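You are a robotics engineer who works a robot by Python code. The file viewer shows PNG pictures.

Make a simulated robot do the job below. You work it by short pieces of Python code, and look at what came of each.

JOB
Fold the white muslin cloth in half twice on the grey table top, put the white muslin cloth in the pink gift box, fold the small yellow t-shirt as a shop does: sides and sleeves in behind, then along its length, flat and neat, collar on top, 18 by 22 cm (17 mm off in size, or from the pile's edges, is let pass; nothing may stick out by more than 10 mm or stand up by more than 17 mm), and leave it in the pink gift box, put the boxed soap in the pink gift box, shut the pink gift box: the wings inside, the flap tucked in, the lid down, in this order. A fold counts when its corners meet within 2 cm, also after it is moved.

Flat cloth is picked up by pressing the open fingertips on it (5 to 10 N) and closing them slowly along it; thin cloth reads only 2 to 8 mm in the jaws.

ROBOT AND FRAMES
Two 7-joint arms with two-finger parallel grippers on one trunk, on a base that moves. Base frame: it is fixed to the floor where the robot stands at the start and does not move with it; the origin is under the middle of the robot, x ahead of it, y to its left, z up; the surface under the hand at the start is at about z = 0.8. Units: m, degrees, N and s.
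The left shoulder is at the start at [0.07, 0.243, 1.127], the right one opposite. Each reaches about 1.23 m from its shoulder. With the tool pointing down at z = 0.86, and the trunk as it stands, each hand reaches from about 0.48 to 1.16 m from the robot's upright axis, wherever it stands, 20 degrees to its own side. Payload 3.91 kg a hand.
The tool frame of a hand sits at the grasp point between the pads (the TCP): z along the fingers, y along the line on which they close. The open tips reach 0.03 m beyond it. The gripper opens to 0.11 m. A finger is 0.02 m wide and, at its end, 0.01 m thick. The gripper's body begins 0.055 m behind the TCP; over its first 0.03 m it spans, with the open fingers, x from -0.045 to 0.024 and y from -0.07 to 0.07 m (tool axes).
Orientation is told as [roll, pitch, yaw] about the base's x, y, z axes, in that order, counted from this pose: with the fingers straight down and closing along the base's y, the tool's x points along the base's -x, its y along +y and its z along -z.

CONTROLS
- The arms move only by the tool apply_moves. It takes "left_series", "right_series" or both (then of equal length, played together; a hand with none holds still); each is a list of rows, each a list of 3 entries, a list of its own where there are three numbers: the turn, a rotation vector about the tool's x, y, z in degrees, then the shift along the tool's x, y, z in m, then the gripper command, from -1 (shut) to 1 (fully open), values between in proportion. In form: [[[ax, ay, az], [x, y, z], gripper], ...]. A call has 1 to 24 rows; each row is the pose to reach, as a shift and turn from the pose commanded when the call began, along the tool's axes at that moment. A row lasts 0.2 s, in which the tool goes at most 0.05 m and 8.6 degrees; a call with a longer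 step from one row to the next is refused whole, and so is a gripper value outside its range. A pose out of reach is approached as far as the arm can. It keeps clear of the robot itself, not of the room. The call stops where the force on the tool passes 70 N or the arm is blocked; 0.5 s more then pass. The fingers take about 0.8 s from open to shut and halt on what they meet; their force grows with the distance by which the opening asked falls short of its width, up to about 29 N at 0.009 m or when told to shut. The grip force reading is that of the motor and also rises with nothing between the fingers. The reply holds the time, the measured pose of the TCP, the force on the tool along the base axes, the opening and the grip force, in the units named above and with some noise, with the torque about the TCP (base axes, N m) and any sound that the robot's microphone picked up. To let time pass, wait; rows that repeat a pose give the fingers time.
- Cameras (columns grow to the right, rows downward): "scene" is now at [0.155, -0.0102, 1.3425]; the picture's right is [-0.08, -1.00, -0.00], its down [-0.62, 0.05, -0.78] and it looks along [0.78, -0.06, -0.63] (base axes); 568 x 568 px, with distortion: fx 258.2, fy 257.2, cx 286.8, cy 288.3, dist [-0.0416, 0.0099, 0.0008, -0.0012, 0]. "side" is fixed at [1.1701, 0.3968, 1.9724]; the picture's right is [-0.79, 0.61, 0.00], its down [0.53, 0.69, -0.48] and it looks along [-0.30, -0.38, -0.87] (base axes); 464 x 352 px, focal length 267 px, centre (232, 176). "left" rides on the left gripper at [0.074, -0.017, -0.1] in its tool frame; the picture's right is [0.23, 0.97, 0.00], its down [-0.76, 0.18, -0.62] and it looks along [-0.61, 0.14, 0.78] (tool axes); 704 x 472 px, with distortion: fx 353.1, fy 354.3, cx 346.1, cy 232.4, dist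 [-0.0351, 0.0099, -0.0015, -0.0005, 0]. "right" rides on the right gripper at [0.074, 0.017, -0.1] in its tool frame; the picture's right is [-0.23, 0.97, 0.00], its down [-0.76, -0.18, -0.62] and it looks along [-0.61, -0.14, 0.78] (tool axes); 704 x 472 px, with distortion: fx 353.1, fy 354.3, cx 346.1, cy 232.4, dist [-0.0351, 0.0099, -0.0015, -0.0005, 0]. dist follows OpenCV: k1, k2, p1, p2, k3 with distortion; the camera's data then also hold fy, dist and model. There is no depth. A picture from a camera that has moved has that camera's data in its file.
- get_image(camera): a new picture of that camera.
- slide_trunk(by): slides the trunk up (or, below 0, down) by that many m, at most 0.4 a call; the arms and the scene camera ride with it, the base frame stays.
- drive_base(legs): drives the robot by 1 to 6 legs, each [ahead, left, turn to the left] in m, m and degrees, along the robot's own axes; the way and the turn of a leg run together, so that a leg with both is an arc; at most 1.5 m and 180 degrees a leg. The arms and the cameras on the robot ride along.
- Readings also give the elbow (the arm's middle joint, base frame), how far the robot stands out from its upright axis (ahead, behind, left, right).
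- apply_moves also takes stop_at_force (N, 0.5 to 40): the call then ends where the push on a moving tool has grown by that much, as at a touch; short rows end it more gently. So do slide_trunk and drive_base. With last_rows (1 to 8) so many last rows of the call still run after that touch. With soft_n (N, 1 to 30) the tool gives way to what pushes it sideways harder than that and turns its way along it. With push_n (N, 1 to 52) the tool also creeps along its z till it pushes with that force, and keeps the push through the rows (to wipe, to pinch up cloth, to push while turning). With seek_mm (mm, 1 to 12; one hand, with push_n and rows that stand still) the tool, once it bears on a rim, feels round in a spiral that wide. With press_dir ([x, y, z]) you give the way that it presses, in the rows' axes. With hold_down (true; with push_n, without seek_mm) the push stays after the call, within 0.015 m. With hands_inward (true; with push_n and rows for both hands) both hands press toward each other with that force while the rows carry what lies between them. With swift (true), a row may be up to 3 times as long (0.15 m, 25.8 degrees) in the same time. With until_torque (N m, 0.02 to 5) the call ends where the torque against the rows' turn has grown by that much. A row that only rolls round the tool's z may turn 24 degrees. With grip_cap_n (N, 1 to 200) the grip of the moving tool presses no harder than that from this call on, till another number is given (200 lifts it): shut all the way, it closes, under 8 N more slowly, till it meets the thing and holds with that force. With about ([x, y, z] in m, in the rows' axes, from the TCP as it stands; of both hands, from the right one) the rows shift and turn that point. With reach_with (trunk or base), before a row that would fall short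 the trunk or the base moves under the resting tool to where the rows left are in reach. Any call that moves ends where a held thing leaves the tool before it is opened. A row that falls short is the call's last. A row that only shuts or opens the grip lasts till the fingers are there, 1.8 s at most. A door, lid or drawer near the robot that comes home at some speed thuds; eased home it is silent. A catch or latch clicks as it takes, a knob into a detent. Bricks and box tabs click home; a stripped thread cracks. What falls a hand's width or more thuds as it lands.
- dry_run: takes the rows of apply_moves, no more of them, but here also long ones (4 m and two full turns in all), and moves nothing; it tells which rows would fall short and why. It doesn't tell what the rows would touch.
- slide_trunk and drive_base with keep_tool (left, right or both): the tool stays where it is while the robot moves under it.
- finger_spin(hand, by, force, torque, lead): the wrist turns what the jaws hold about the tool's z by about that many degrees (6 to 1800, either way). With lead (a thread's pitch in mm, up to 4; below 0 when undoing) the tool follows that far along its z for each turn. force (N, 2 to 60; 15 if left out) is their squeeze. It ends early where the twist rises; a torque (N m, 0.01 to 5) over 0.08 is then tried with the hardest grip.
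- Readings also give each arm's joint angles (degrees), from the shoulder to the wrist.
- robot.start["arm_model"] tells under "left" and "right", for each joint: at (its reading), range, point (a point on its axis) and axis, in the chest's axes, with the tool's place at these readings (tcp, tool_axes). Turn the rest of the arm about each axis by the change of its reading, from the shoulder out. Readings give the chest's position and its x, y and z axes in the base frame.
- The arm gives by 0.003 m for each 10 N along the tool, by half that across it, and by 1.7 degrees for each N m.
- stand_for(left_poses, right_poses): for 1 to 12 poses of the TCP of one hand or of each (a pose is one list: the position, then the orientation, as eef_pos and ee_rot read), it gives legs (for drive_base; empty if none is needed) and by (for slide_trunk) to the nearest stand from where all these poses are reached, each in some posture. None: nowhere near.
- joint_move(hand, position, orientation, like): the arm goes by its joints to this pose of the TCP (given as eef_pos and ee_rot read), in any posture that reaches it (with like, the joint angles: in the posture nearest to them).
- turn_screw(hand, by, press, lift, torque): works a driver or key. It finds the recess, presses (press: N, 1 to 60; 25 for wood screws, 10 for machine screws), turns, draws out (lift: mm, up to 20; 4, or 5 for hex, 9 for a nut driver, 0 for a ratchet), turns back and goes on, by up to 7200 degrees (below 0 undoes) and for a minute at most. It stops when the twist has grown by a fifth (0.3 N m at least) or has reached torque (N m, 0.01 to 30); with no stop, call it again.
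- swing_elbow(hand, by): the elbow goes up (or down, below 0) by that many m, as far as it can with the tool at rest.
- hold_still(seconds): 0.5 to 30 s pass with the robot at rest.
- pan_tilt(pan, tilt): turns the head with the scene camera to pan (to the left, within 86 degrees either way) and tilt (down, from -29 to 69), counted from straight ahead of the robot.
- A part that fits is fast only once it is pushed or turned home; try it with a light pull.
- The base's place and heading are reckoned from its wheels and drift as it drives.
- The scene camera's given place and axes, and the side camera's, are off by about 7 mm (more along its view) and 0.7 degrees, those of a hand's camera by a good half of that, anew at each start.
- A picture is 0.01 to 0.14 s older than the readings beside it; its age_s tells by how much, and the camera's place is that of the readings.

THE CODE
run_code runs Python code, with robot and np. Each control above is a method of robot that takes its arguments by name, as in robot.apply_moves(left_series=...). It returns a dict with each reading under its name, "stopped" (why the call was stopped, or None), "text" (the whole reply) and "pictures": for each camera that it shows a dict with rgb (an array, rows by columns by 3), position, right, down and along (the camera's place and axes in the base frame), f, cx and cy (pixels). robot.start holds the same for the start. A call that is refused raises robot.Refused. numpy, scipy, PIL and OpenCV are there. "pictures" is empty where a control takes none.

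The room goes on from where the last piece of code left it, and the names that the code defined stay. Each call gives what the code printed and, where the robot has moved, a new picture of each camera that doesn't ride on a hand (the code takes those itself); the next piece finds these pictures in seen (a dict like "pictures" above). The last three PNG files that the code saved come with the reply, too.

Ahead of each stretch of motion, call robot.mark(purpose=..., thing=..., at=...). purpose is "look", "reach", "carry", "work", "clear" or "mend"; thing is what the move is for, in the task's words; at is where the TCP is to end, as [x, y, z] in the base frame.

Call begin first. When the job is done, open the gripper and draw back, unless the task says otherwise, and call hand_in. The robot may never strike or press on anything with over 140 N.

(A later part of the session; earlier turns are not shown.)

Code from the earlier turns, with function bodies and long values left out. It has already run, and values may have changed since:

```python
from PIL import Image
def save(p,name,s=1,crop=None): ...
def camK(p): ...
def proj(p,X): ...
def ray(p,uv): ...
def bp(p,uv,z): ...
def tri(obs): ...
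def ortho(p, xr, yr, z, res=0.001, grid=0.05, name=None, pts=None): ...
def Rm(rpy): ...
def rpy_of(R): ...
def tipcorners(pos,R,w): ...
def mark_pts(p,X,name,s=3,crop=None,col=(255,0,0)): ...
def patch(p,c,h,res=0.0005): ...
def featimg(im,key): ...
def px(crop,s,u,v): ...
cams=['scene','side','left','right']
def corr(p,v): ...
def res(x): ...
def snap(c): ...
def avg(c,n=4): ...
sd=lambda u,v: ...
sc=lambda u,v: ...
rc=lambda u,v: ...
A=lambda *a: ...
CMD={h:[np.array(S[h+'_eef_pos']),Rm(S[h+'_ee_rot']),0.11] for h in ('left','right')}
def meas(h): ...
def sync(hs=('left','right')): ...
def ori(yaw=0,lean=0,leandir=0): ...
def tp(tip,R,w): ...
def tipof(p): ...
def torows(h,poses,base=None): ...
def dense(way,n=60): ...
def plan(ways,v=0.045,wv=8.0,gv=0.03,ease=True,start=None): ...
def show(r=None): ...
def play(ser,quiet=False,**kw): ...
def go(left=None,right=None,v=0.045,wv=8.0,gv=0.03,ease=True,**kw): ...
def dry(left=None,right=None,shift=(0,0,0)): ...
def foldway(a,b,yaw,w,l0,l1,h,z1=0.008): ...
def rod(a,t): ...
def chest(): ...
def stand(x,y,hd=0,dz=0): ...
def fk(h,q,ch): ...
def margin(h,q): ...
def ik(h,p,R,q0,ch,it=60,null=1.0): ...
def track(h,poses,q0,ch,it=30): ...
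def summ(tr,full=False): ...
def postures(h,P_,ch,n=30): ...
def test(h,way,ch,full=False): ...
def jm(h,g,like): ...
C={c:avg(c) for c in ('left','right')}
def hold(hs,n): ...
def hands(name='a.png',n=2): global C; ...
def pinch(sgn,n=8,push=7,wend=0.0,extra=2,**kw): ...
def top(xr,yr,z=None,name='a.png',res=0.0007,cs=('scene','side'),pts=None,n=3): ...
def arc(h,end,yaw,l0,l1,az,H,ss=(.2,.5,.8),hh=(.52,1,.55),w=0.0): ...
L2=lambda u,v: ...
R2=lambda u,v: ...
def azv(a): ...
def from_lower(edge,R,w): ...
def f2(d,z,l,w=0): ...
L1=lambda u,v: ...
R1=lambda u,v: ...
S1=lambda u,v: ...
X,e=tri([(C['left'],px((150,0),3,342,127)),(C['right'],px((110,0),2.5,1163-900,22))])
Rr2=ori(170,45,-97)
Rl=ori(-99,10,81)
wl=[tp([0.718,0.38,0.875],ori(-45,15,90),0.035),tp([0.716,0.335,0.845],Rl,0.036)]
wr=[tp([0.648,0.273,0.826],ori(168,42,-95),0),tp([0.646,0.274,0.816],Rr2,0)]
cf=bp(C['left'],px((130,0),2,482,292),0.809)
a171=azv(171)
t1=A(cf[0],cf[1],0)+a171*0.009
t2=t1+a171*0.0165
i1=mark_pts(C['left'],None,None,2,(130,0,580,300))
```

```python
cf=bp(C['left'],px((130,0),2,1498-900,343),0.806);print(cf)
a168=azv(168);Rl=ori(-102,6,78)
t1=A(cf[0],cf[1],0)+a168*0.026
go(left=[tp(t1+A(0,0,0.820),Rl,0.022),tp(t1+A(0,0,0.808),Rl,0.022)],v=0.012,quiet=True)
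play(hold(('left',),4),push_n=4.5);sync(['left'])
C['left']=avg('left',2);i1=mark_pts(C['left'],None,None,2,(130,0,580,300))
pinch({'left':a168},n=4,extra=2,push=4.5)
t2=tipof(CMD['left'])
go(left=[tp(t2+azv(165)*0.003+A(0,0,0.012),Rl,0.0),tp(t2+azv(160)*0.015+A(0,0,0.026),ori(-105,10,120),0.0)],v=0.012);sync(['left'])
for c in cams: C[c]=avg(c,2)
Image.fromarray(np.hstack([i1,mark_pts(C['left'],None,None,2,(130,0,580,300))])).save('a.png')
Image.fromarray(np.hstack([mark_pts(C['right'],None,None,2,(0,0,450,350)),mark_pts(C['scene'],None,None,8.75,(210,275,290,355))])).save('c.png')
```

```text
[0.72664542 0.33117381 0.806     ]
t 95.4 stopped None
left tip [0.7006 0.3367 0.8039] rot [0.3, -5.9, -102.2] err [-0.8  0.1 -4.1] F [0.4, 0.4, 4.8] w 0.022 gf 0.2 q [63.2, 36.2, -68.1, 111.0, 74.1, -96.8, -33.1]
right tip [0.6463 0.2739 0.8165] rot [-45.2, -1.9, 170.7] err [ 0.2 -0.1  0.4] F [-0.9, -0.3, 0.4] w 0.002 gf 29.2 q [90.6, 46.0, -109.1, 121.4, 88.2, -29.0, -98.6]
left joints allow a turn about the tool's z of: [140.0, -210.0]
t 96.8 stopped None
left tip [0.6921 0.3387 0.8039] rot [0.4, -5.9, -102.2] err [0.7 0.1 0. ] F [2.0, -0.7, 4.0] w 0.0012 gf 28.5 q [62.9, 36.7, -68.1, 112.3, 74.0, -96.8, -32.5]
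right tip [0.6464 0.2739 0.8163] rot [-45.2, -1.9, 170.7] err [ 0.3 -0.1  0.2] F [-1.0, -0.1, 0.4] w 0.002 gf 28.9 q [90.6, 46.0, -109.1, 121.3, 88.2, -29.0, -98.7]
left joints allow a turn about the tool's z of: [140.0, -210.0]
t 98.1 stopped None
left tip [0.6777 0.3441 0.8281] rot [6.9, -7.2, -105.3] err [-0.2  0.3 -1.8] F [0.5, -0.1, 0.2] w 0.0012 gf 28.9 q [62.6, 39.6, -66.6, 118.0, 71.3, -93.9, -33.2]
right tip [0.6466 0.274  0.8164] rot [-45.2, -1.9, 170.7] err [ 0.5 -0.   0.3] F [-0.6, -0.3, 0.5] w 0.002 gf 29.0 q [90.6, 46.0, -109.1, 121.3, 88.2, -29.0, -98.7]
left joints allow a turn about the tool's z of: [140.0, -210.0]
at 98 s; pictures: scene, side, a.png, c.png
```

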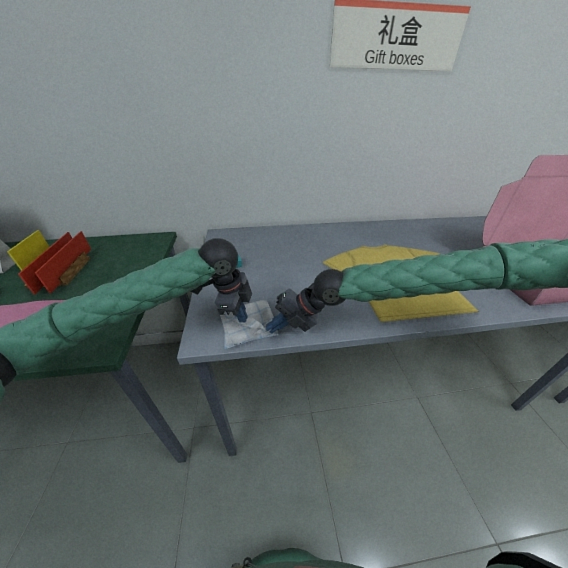

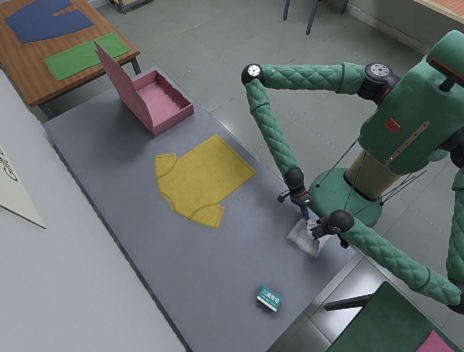

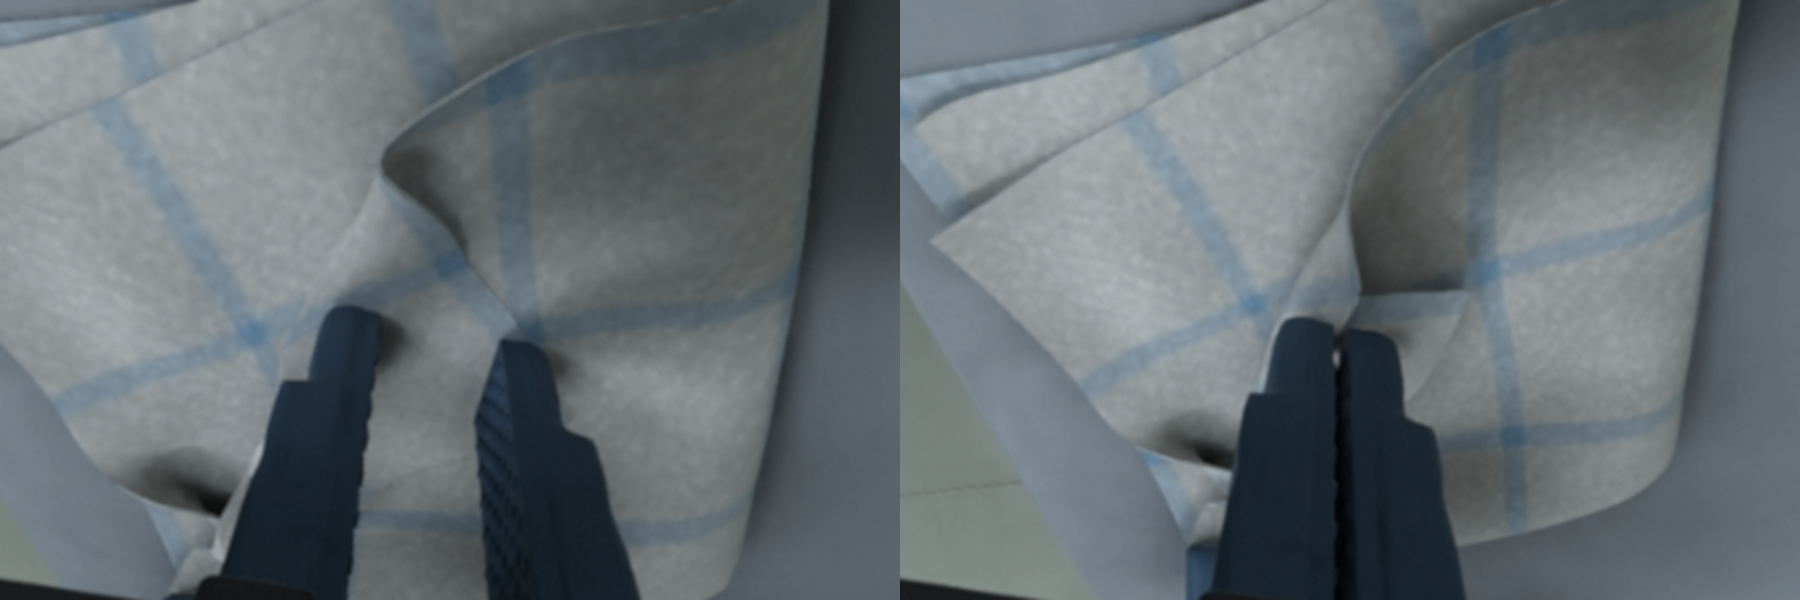

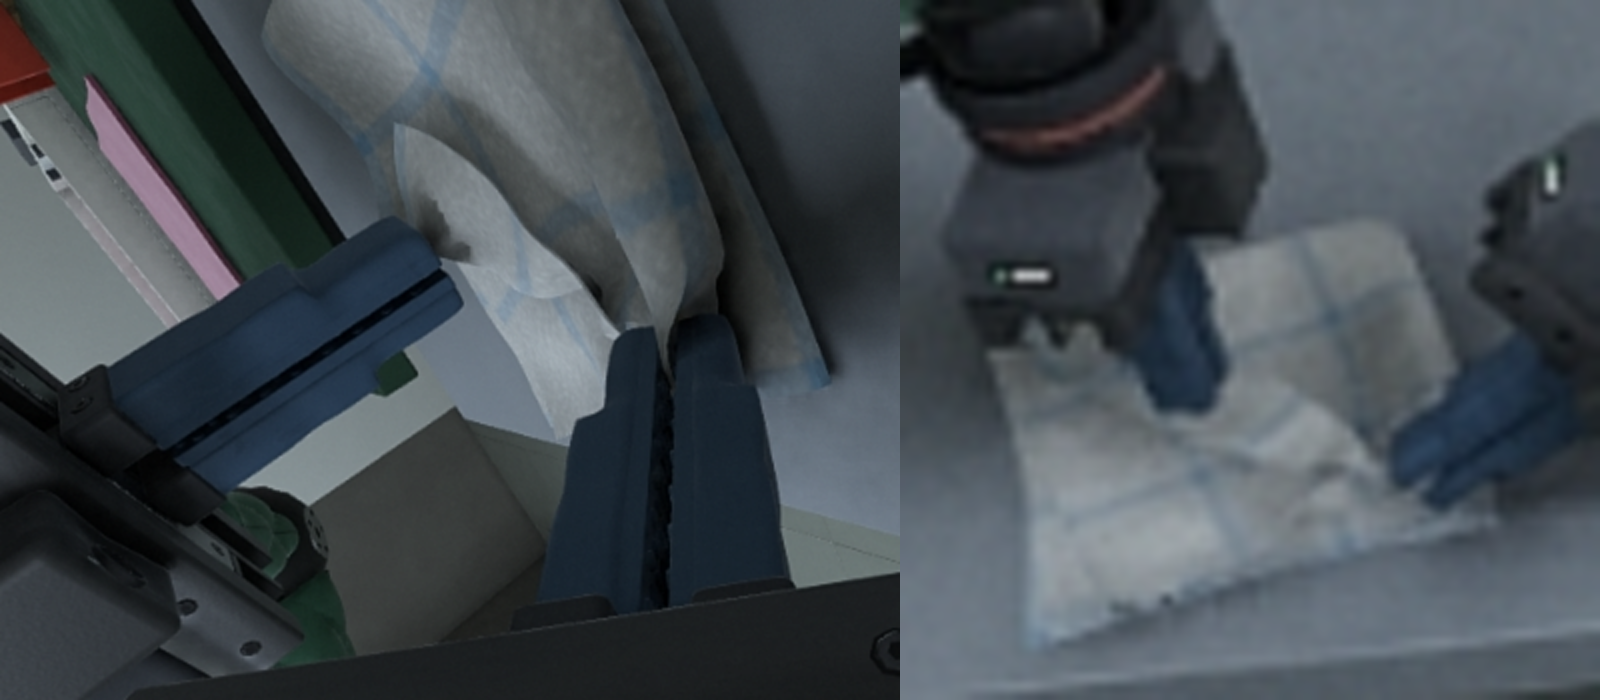

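```python
Rl2=ori(-123,42,147)
wl=[tp([0.658,0.357,0.832],ori(-114,25,140),0),tp([0.638,0.369,0.820],Rl2,0)]
print(dry(wl))
go(left=wl,v=0.012,wv=7)
for c in cams: C[c]=avg(c,2)
Image.fromarray(np.hstack([mark_pts(C['left'],None,None,2,(130,0,580,300)),mark_pts(C['right'],None,None,2,(80,0,530,300))])).save('a.png')
top((0.58,0.82),(0.22,0.46),cs=('scene','side','left'),res=0.00045,name='b.png',n=5,z=0.806)
```

```text
every row is in reach
t 99.9 stopped None
left tip [0.6377 0.3694 0.8204] rot [42.0, 0.2, -123.0] err [-0.4  0.4  0.4] F [0.7, -0.9, 0.2] w 0.0012 gf 28.4 q [51.9, 52.8, -67.5, 135.7, 37.9, -68.9, -43.3]
right tip [0.6465 0.2747 0.8163] rot [-45.2, -1.9, 170.7] err [0.4 0.7 0.2] F [-0.8, -0.1, 0.6] w 0.002 gf 29.0 q [90.5, 45.9, -109.0, 121.2, 88.4, -29.0, -98.9]
left joints allow a turn about the tool's z of: [180.0, -270.0]
at 100 s; pictures: scene, side, a.png, b.png
```

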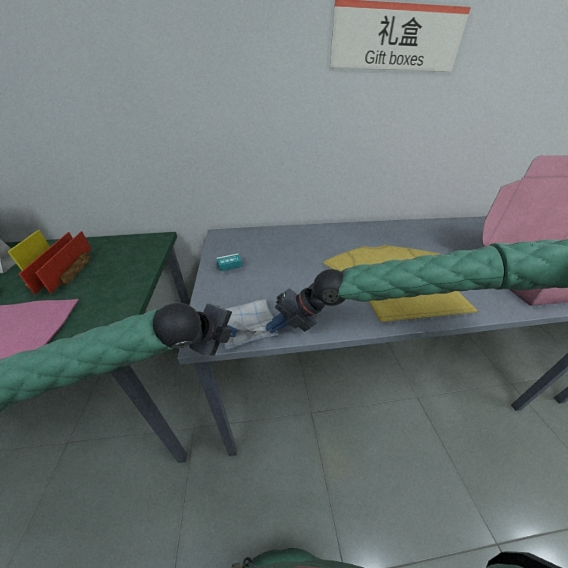

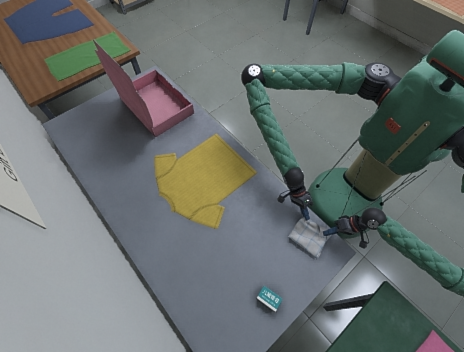

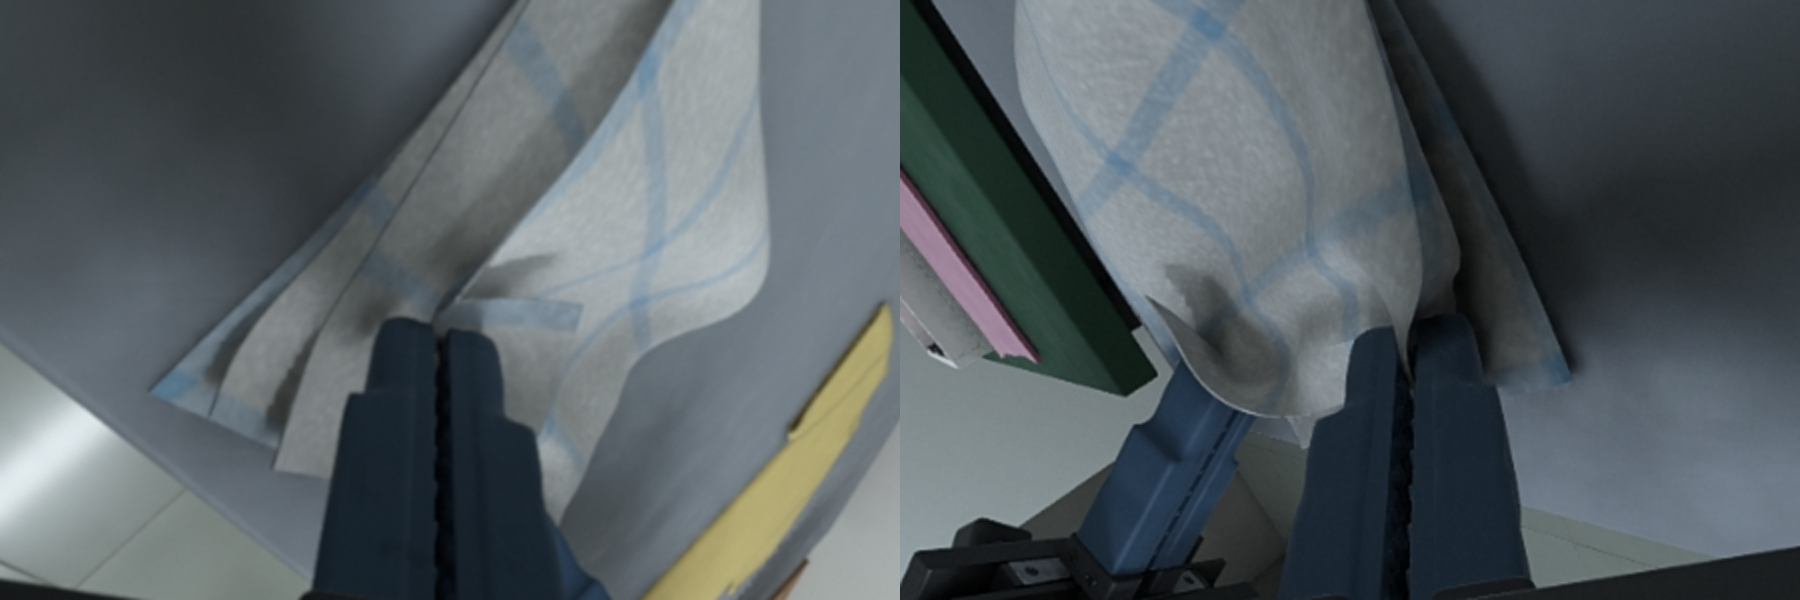

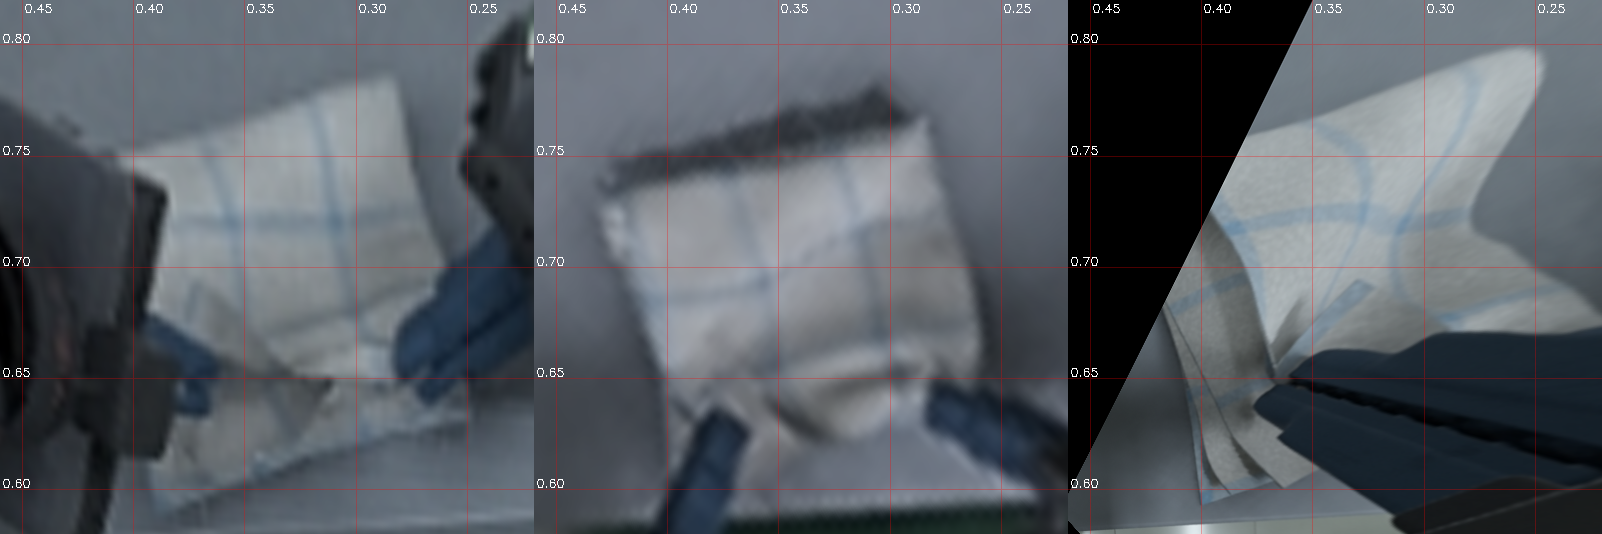

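```python
robot.mark(purpose='clear',thing='white muslin cloth',at=[0.58,0.42,0.89])
eL_=tipof(CMD['left']);eR_=tipof(CMD['right']);a147=azv(147);aR=azv(-97)
go(left=[tp(from_lower(eL_,Rl2,0.036),Rl2,0.036),tp(from_lower(eL_+a147*0.03+A(0,0,0.001),Rl2,0.036),Rl2,0.036),tp(from_lower(eL_+a147*0.07+A(0,0,0.001),Rl2,0.025),Rl2,0.025)],
   right=[tp(from_lower(eR_,Rr2,0.02),Rr2,0.02),tp(from_lower(eR_+aR*0.025+A(0,0,0.002),Rr2,0.02),Rr2,0.02),tp(from_lower(eR_+aR*0.05+A(0,0,0.012),Rr2,0.02),Rr2,0.02)],v=0.014,gv=0.015)
for c in cams: C[c]=avg(c,2)
Image.fromarray(np.hstack([mark_pts(C['left'],None,None,2,(130,0,580,300)),mark_pts(C['right'],None,None,2,(80,0,530,300))])).save('a.png')
top((0.56,0.82),(0.22,0.46),cs=('scene','side'),res=0.00045,name='b.png',n=5,z=0.806)
```

```text
t 102.2 stopped None
left tip [0.5868 0.4026 0.8294] rot [41.9, -0.1, -122.9] err [-0.2  0.5  0. ] F [0.3, 0.0, -0.6] w 0.0258 gf 0.1 q [49.7, 59.2, -66.5, 142.2, 37.8, -68.0, -41.7]
right tip [0.6414 0.2324 0.8352] rot [-45.1, -2.1, 170.7] err [-0.   1.   0.1] F [-0.9, -0.2, 0.4] w 0.02 gf 0.0 q [91.5, 51.2, -108.1, 123.1, 94.3, -31.1, -105.5]
left joints allow a turn about the tool's z of: [180.0, -280.0] | right joints allow a turn about the tool's z of: [330.0, -60.0]
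at 102 s; pictures: scene, side, a.png, b.png
```

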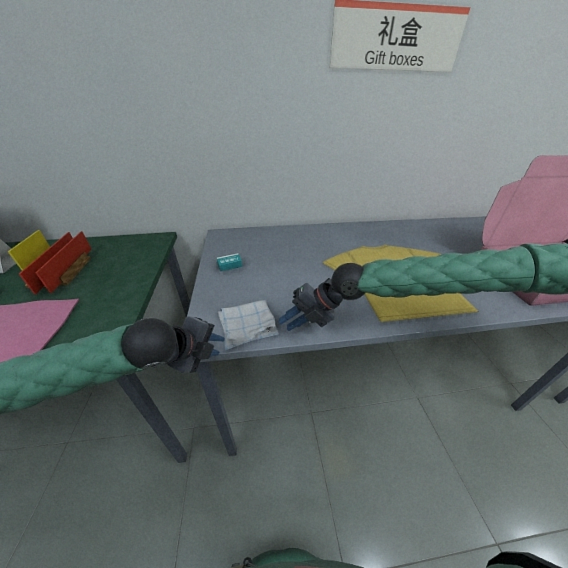

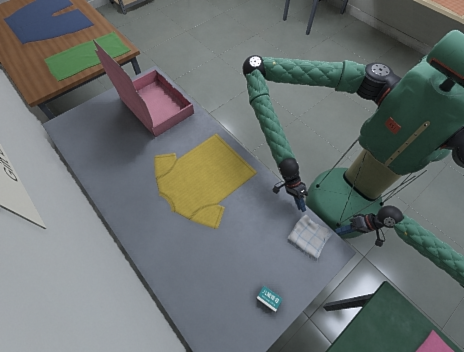

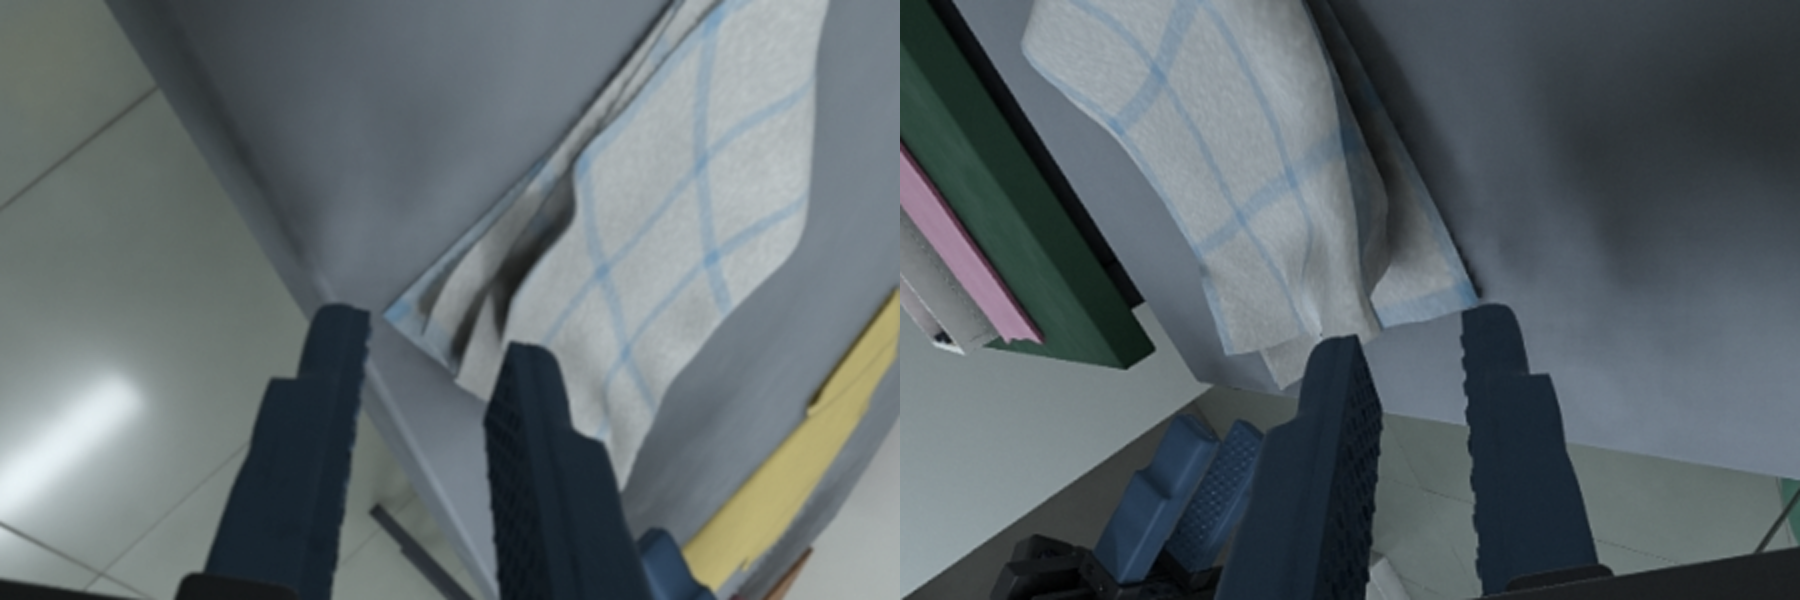

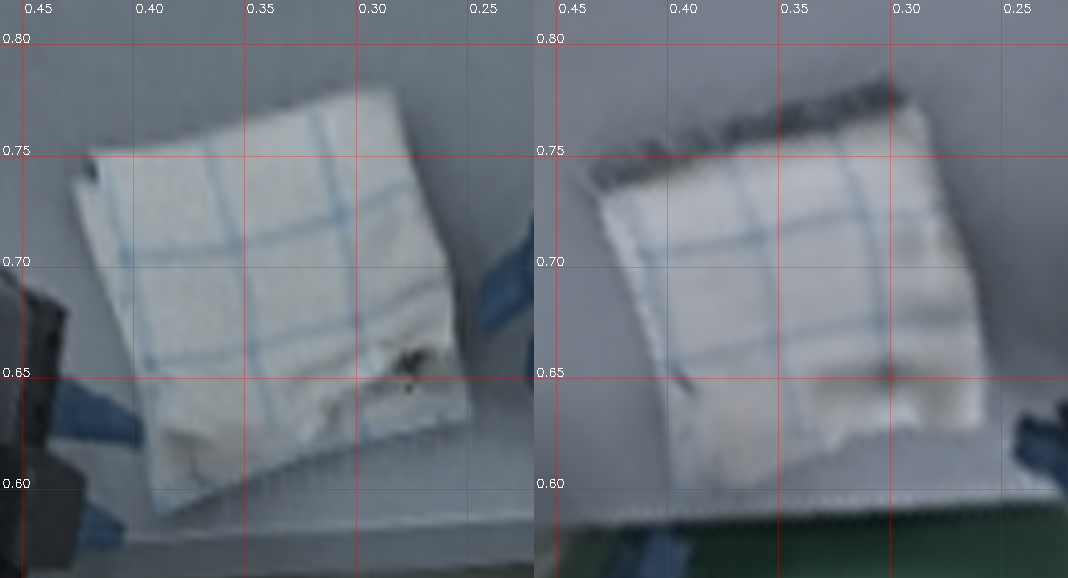

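```python
for c in cams: C[c]=avg(c,8)
Image.fromarray(np.hstack([mark_pts(C['left'],None,None,6,(300,90,440,230)),mark_pts(C['right'],None,None,5,(210,60,390,228))])).save('a.png')
Image.fromarray(np.hstack([mark_pts(C['side'],None,None,16,(283,212,338,264)),mark_pts(C['scene'],None,None,13,(214,292,284,356))])).save('c.png')
```

```text
at 102 s; pictures: a.png, c.png
```

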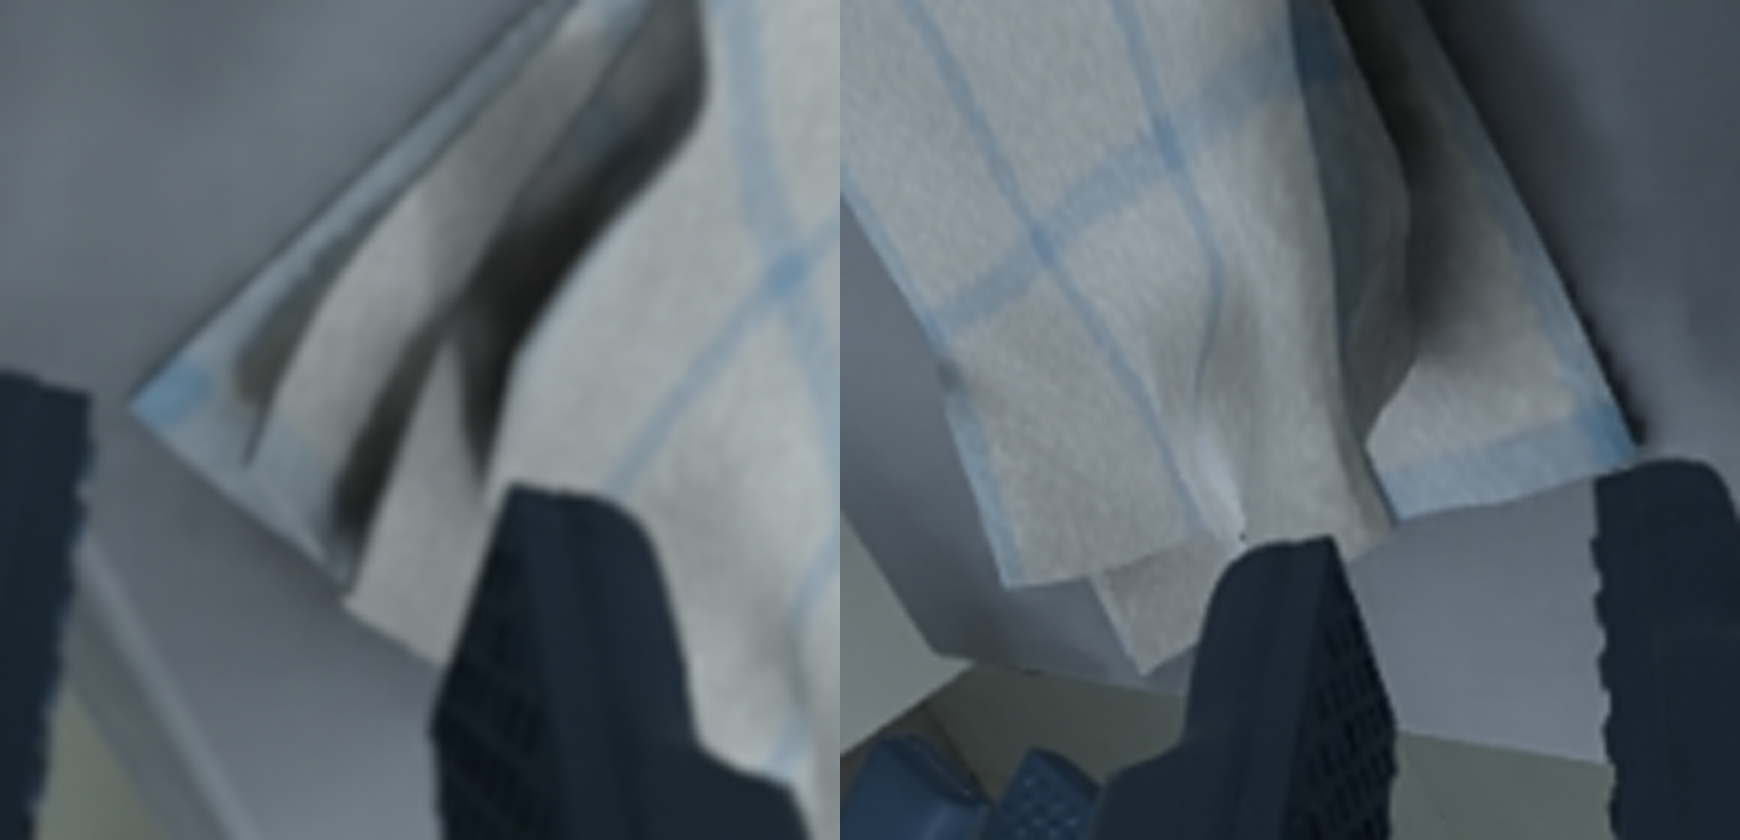

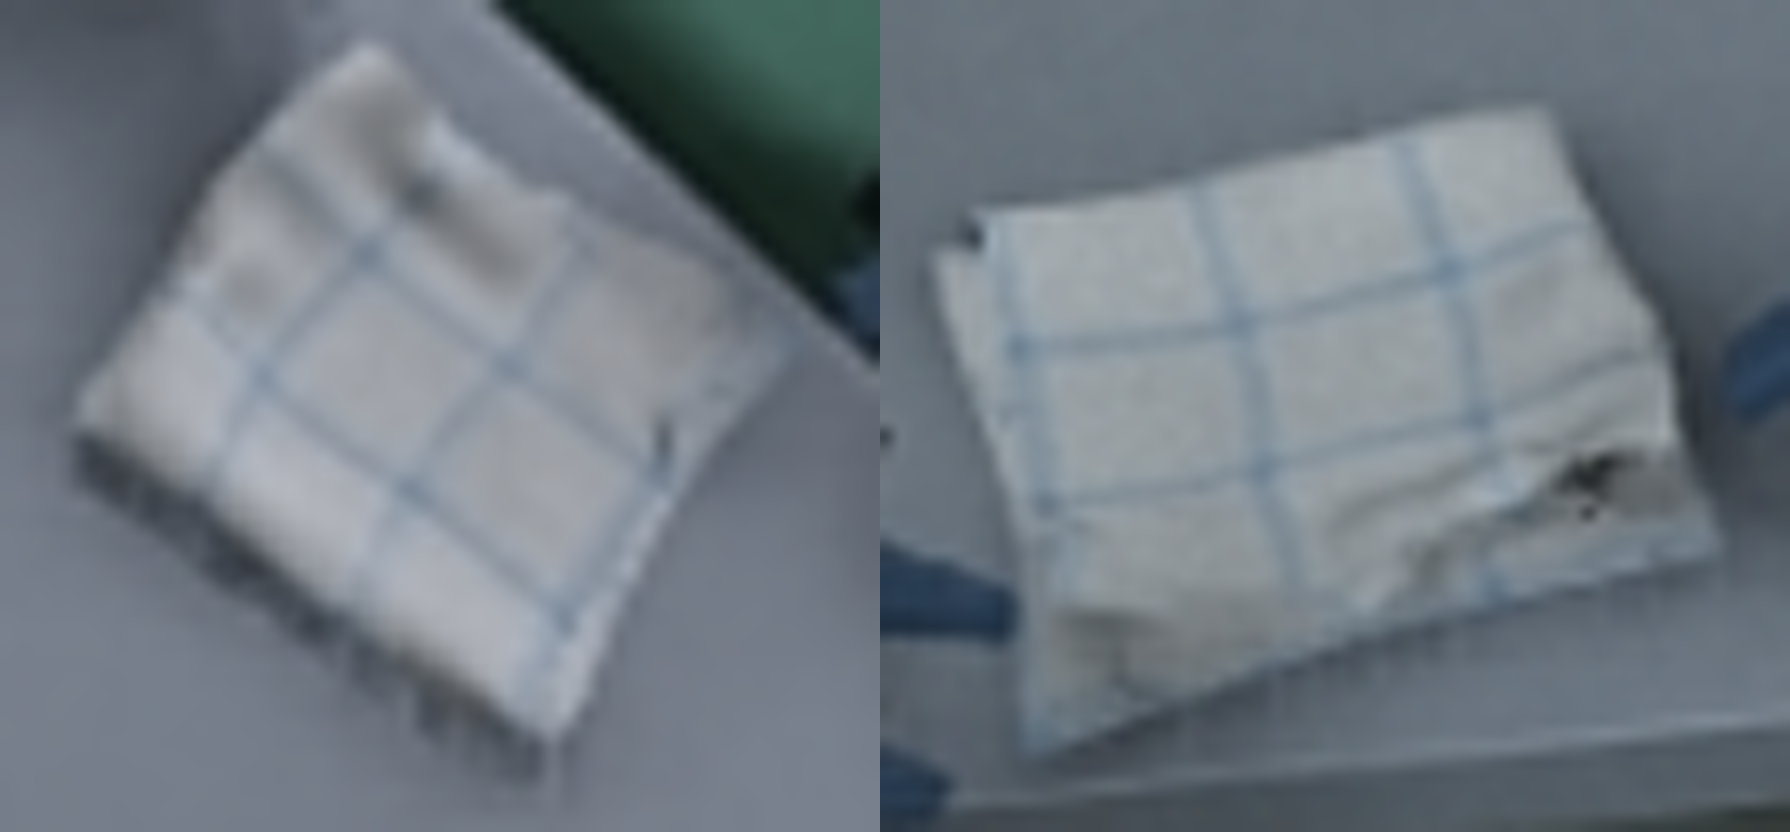

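```python
L1=lambda u,v:(C['left'],px((300,90),6,u,v));R1=lambda u,v:(C['right'],px((210,60),5,u-840,v));S1=lambda u,v:(C['scene'],px((214,292),13,u-880,v))
for n,o in {'c1':[L1(128,407),S1(1032,760)],'c3':[L1(342,602),R1(1143,675)],'c4':[R1(1005,587),S1(1055,603)],'fold top':[R1(1393,527),S1(1675,440)],'fold bot':[R1(1632,448),S1(1722,552)]}.items():
    X,e=tri(o);print(n,X.round(4),e)
for z in (.804,.808,.812): print(bp(C['left'],L1(245,465)[1],z))
for z in (.82,.825,.83): print(bp(C['right'],R1(1005,587)[1],z))
```

```text
c1 [0.5944 0.3906 0.7966] [0.0004, 0.0004]
c3 [0.5997 0.372  0.8117] [0.0003, 0.0003]
c4 [0.619  0.3858 0.8185] [0.0013, 0.0013]
fold top [0.6435 0.2561 0.828 ] [0.0011, 0.0011]
fold bot [0.637  0.2483 0.8016] [0.001, 0.001]
[0.59866783 0.38489395 0.804     ]
[0.59665849 0.38989105 0.808     ]
[0.59464915 0.39488814 0.812     ]
[0.62045139 0.38436147 0.82      ]
[0.62481367 0.36953299 0.825     ]
[0.62917596 0.3547045  0.83      ]
at 102 s; pictures: none, as the robot has not moved
```

```python
robot.mark(purpose='mend',thing='white muslin cloth',at=[0.652,0.262,0.833])
Ra=ori(170,12,-97);Rl3=ori(-123,54,147)
c4=A(0.619,0.3858,0)
wr=[tp([0.655,0.245,0.852],ori(170,28,-97),0.005),tp([0.664,0.272,0.846],Ra,0.0),tp([0.658,0.272,0.812],Ra,0.0)]
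e_pre=c4+a147*0.013+A(0,0,0.8165)
wl=[tp(from_lower(c4+a147*0.04+A(0,0,0.823),ori(-123,47,147),0.026),ori(-123,47,147),0.026),tp(from_lower(c4+a147*0.026+A(0,0,0.823),Rl3,0.024),Rl3,0.024),tp(from_lower(e_pre,Rl3,0.024),Rl3,0.024)]
print(dry(wl,wr))
go(left=wl,right=wr,v=0.018)
play(hold(('right',),4),push_n=7,hold_down=True,press_dir=[float(v) for v in Ra.T@A(0,0,-1)]);sync(['right'])
for c in cams: C[c]=avg(c,2)
Image.fromarray(np.hstack([mark_pts(C['left'],None,None,3,(220,40,520,280)),mark_pts(C['right'],None,None,3,(180,20,480,260))])).save('a.png')
```

```text
every row is in reach
t 105.0 stopped None
left tip [0.6135 0.3888 0.8266] rot [54.1, -0.2, -122.9] err [-0.6 -0.2  0.4] F [1.0, 0.3, -0.4] w 0.0258 gf 0.1 q [44.0, 58.8, -65.2, 140.6, 23.3, -58.1, -38.3]
right tip [0.658  0.2716 0.8124] rot [-12.2, -0.6, 170.0] err [-0.  -0.5  0.4] F [-0.1, -0.2, 0.6] w 0.0 gf 22.4 q [102.4, 31.9, -115.6, 116.2, 91.1, -56.2, -88.2]
left joints allow a turn about the tool's z of: [190.0, -260.0] | right joints allow a turn about the tool's z of: [260.0, -80.0]
t 106.0 stopped None
left tip [0.6134 0.3891 0.8268] rot [54.1, -0.2, -122.8] err [-0.7  0.   0.6] F [1.1, 0.3, -0.7] w 0.0258 gf 0.1 q [44.0, 58.8, -65.2, 140.6, 23.3, -58.1, -38.3]
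right tip [0.6585 0.2715 0.805 ] rot [-12.2, -0.6, 170.0] err [ 0.5 -0.6 -7. ] F [-0.3, 0.1, 4.1] w 0.0 gf 22.9 q [101.8, 31.8, -115.8, 115.9, 90.5, -55.9, -88.1]
right joints allow a turn about the tool's z of: [260.0, -80.0]
at 106 s; pictures: scene, side, a.png
```

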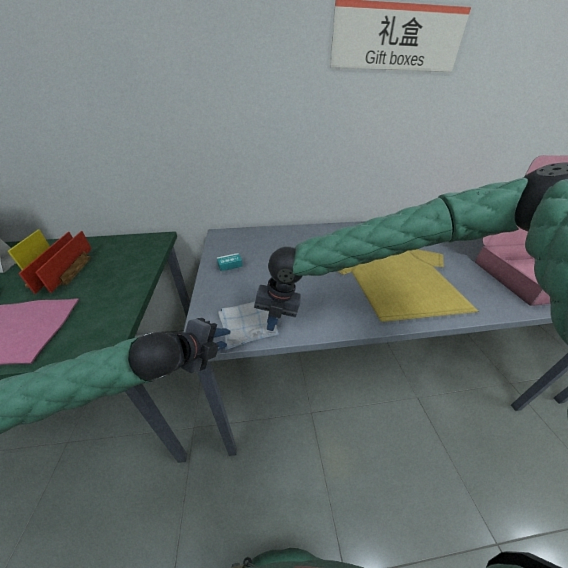

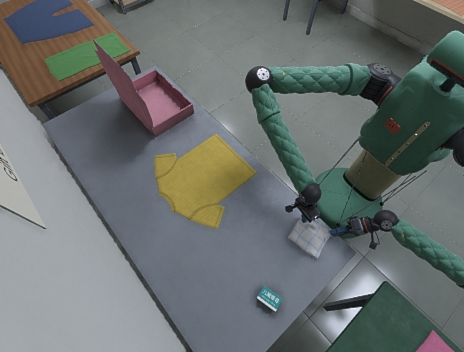

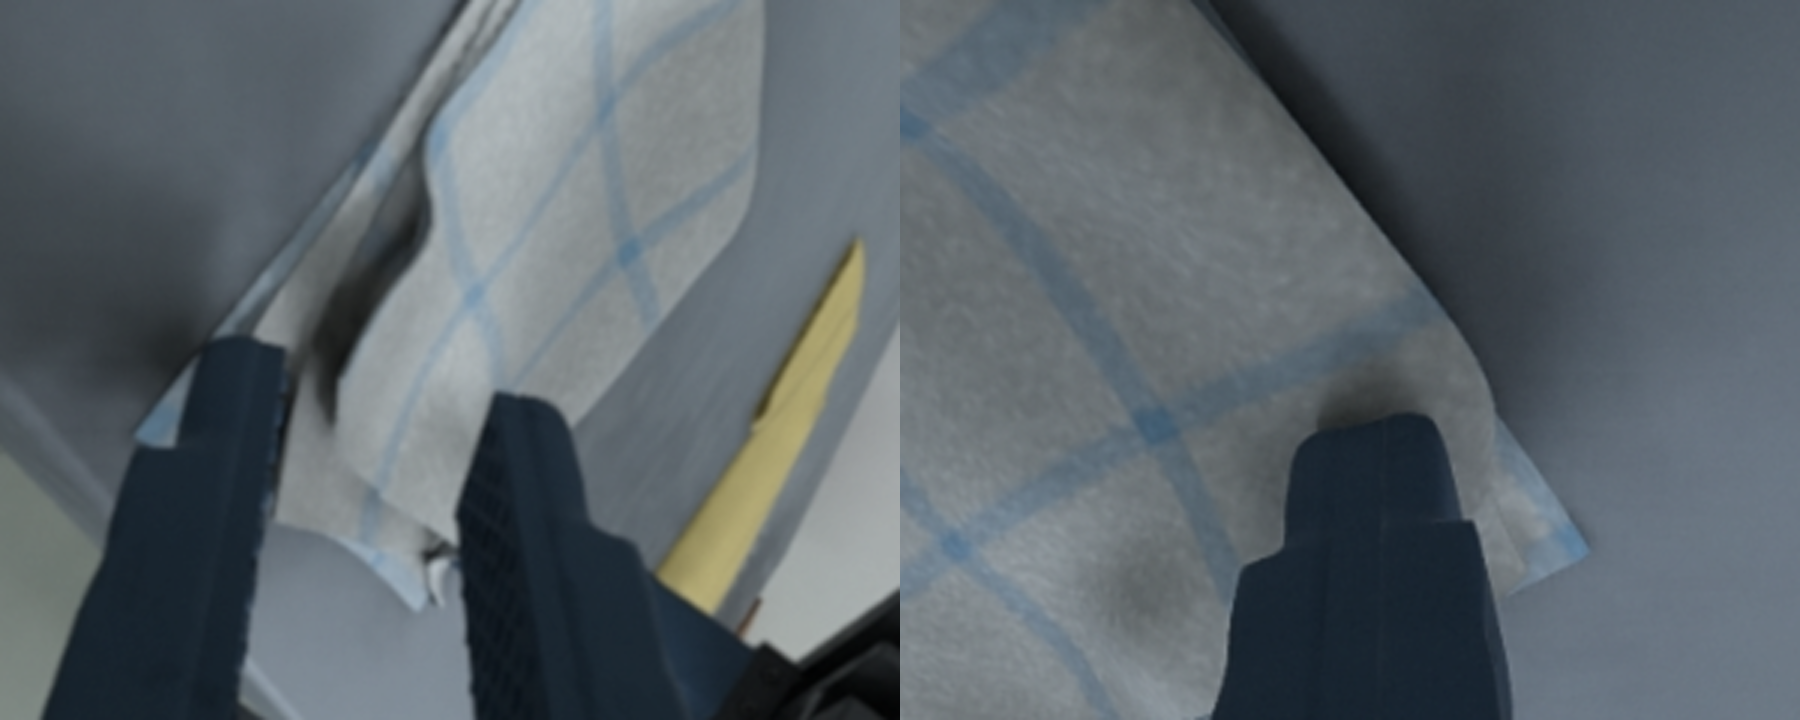

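```python
e_in=c4-a147*0.013+A(0,0,0.8125)
go(left=[tp(from_lower(c4+a147*0.006+A(0,0,0.8125),Rl3,0.024),Rl3,0.024),tp(from_lower(e_in,Rl3,0.024),Rl3,0.024)],v=0.008)
C['left']=avg('left',3);C['scene']=avg('scene',3)
Image.fromarray(np.hstack([mark_pts(C['left'],None,None,3,(220,40,520,280)),mark_pts(C['scene'],None,None,12,(204,296,274,356))])).save('a.png')
```

```text
t 107.3 stopped None
left tip [0.6356 0.3746 0.8221] rot [54.1, -0.2, -122.8] err [-0.3 -0.3 -0.1] F [0.9, 0.5, -0.6] w 0.0258 gf 0.1 q [45.1, 55.9, -65.5, 137.8, 23.8, -58.5, -39.2]
right tip [0.6586 0.2715 0.8049] rot [-12.2, -0.6, 170.0] err [ 0.1  0.  -0.1] F [-0.7, 0.1, 6.4] w 0.0 gf 23.1 q [101.7, 31.8, -115.7, 115.9, 90.5, -55.9, -88.2]
left joints allow a turn about the tool's z of: [190.0, -250.0]
at 107 s; pictures: scene, side, a.png
```

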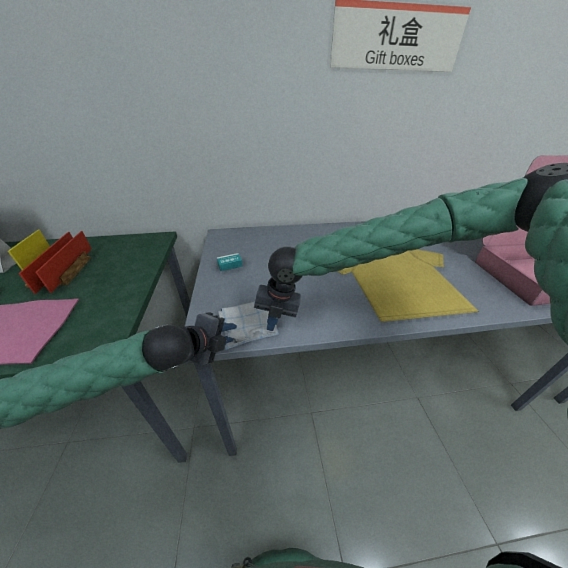

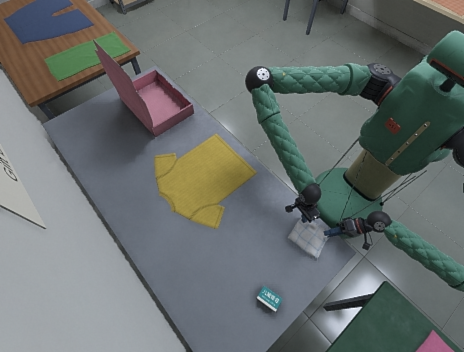

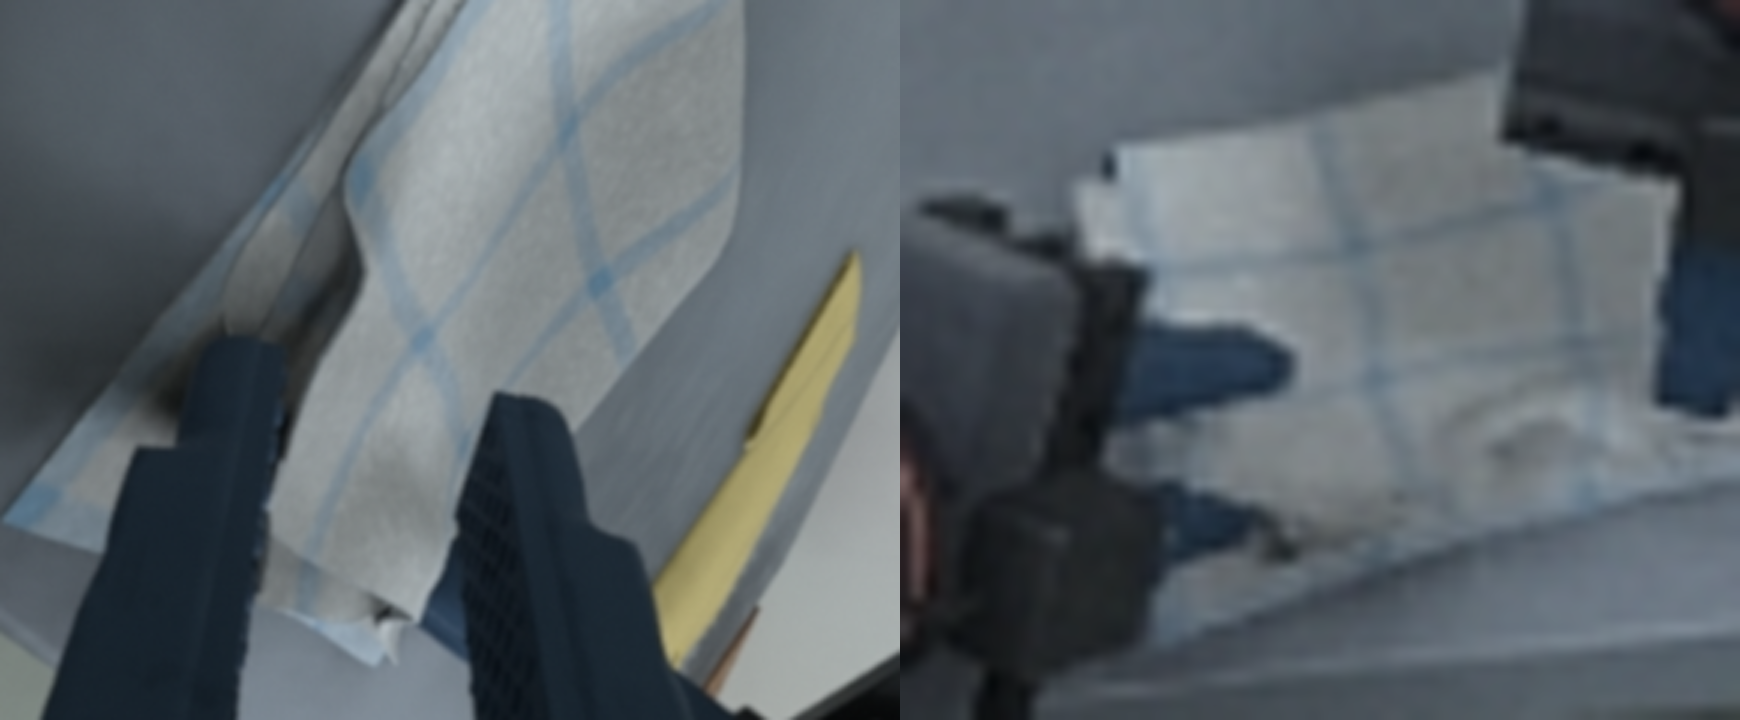

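```python
go(left=[tp(from_lower(e_in+A(0,0,0.002),Rl3,0.002),Rl3,0.0)],gv=0.01,ease=False,quiet=True);CMD['left'][2]=0.0
e_f=A(0.611,0.3765,0.8145)
go(left=[tp(e_in+A(-0.008,-0.001,0.004),Rl3,0),tp(e_f,Rl3,0)],v=0.007)
C['left']=avg('left',3);C['scene']=avg('scene',3)
Image.fromarray(np.hstack([mark_pts(C['left'],None,None,3,(220,40,520,280)),mark_pts(C['scene'],None,None,12,(204,296,274,356))])).save('a.png')
```

```text
t 109.5 stopped None
left tip [0.611  0.3766 0.8149] rot [53.9, 0.1, -122.8] err [-0.  -0.   0.5] F [1.5, -0.2, -0.2] w 0.0016 gf 29.1 q [43.7, 57.0, -66.6, 140.1, 21.1, -59.2, -37.6]
right tip [0.6587 0.2715 0.8049] rot [-12.2, -0.6, 170.0] err [ 0.2  0.  -0.1] F [-0.9, 0.2, 6.6] w 0.0 gf 22.6 q [101.7, 31.8, -115.7, 115.8, 90.5, -55.9, -88.2]
left joints allow a turn about the tool's z of: [190.0, -250.0]
at 109 s; pictures: scene, side, a.png
```

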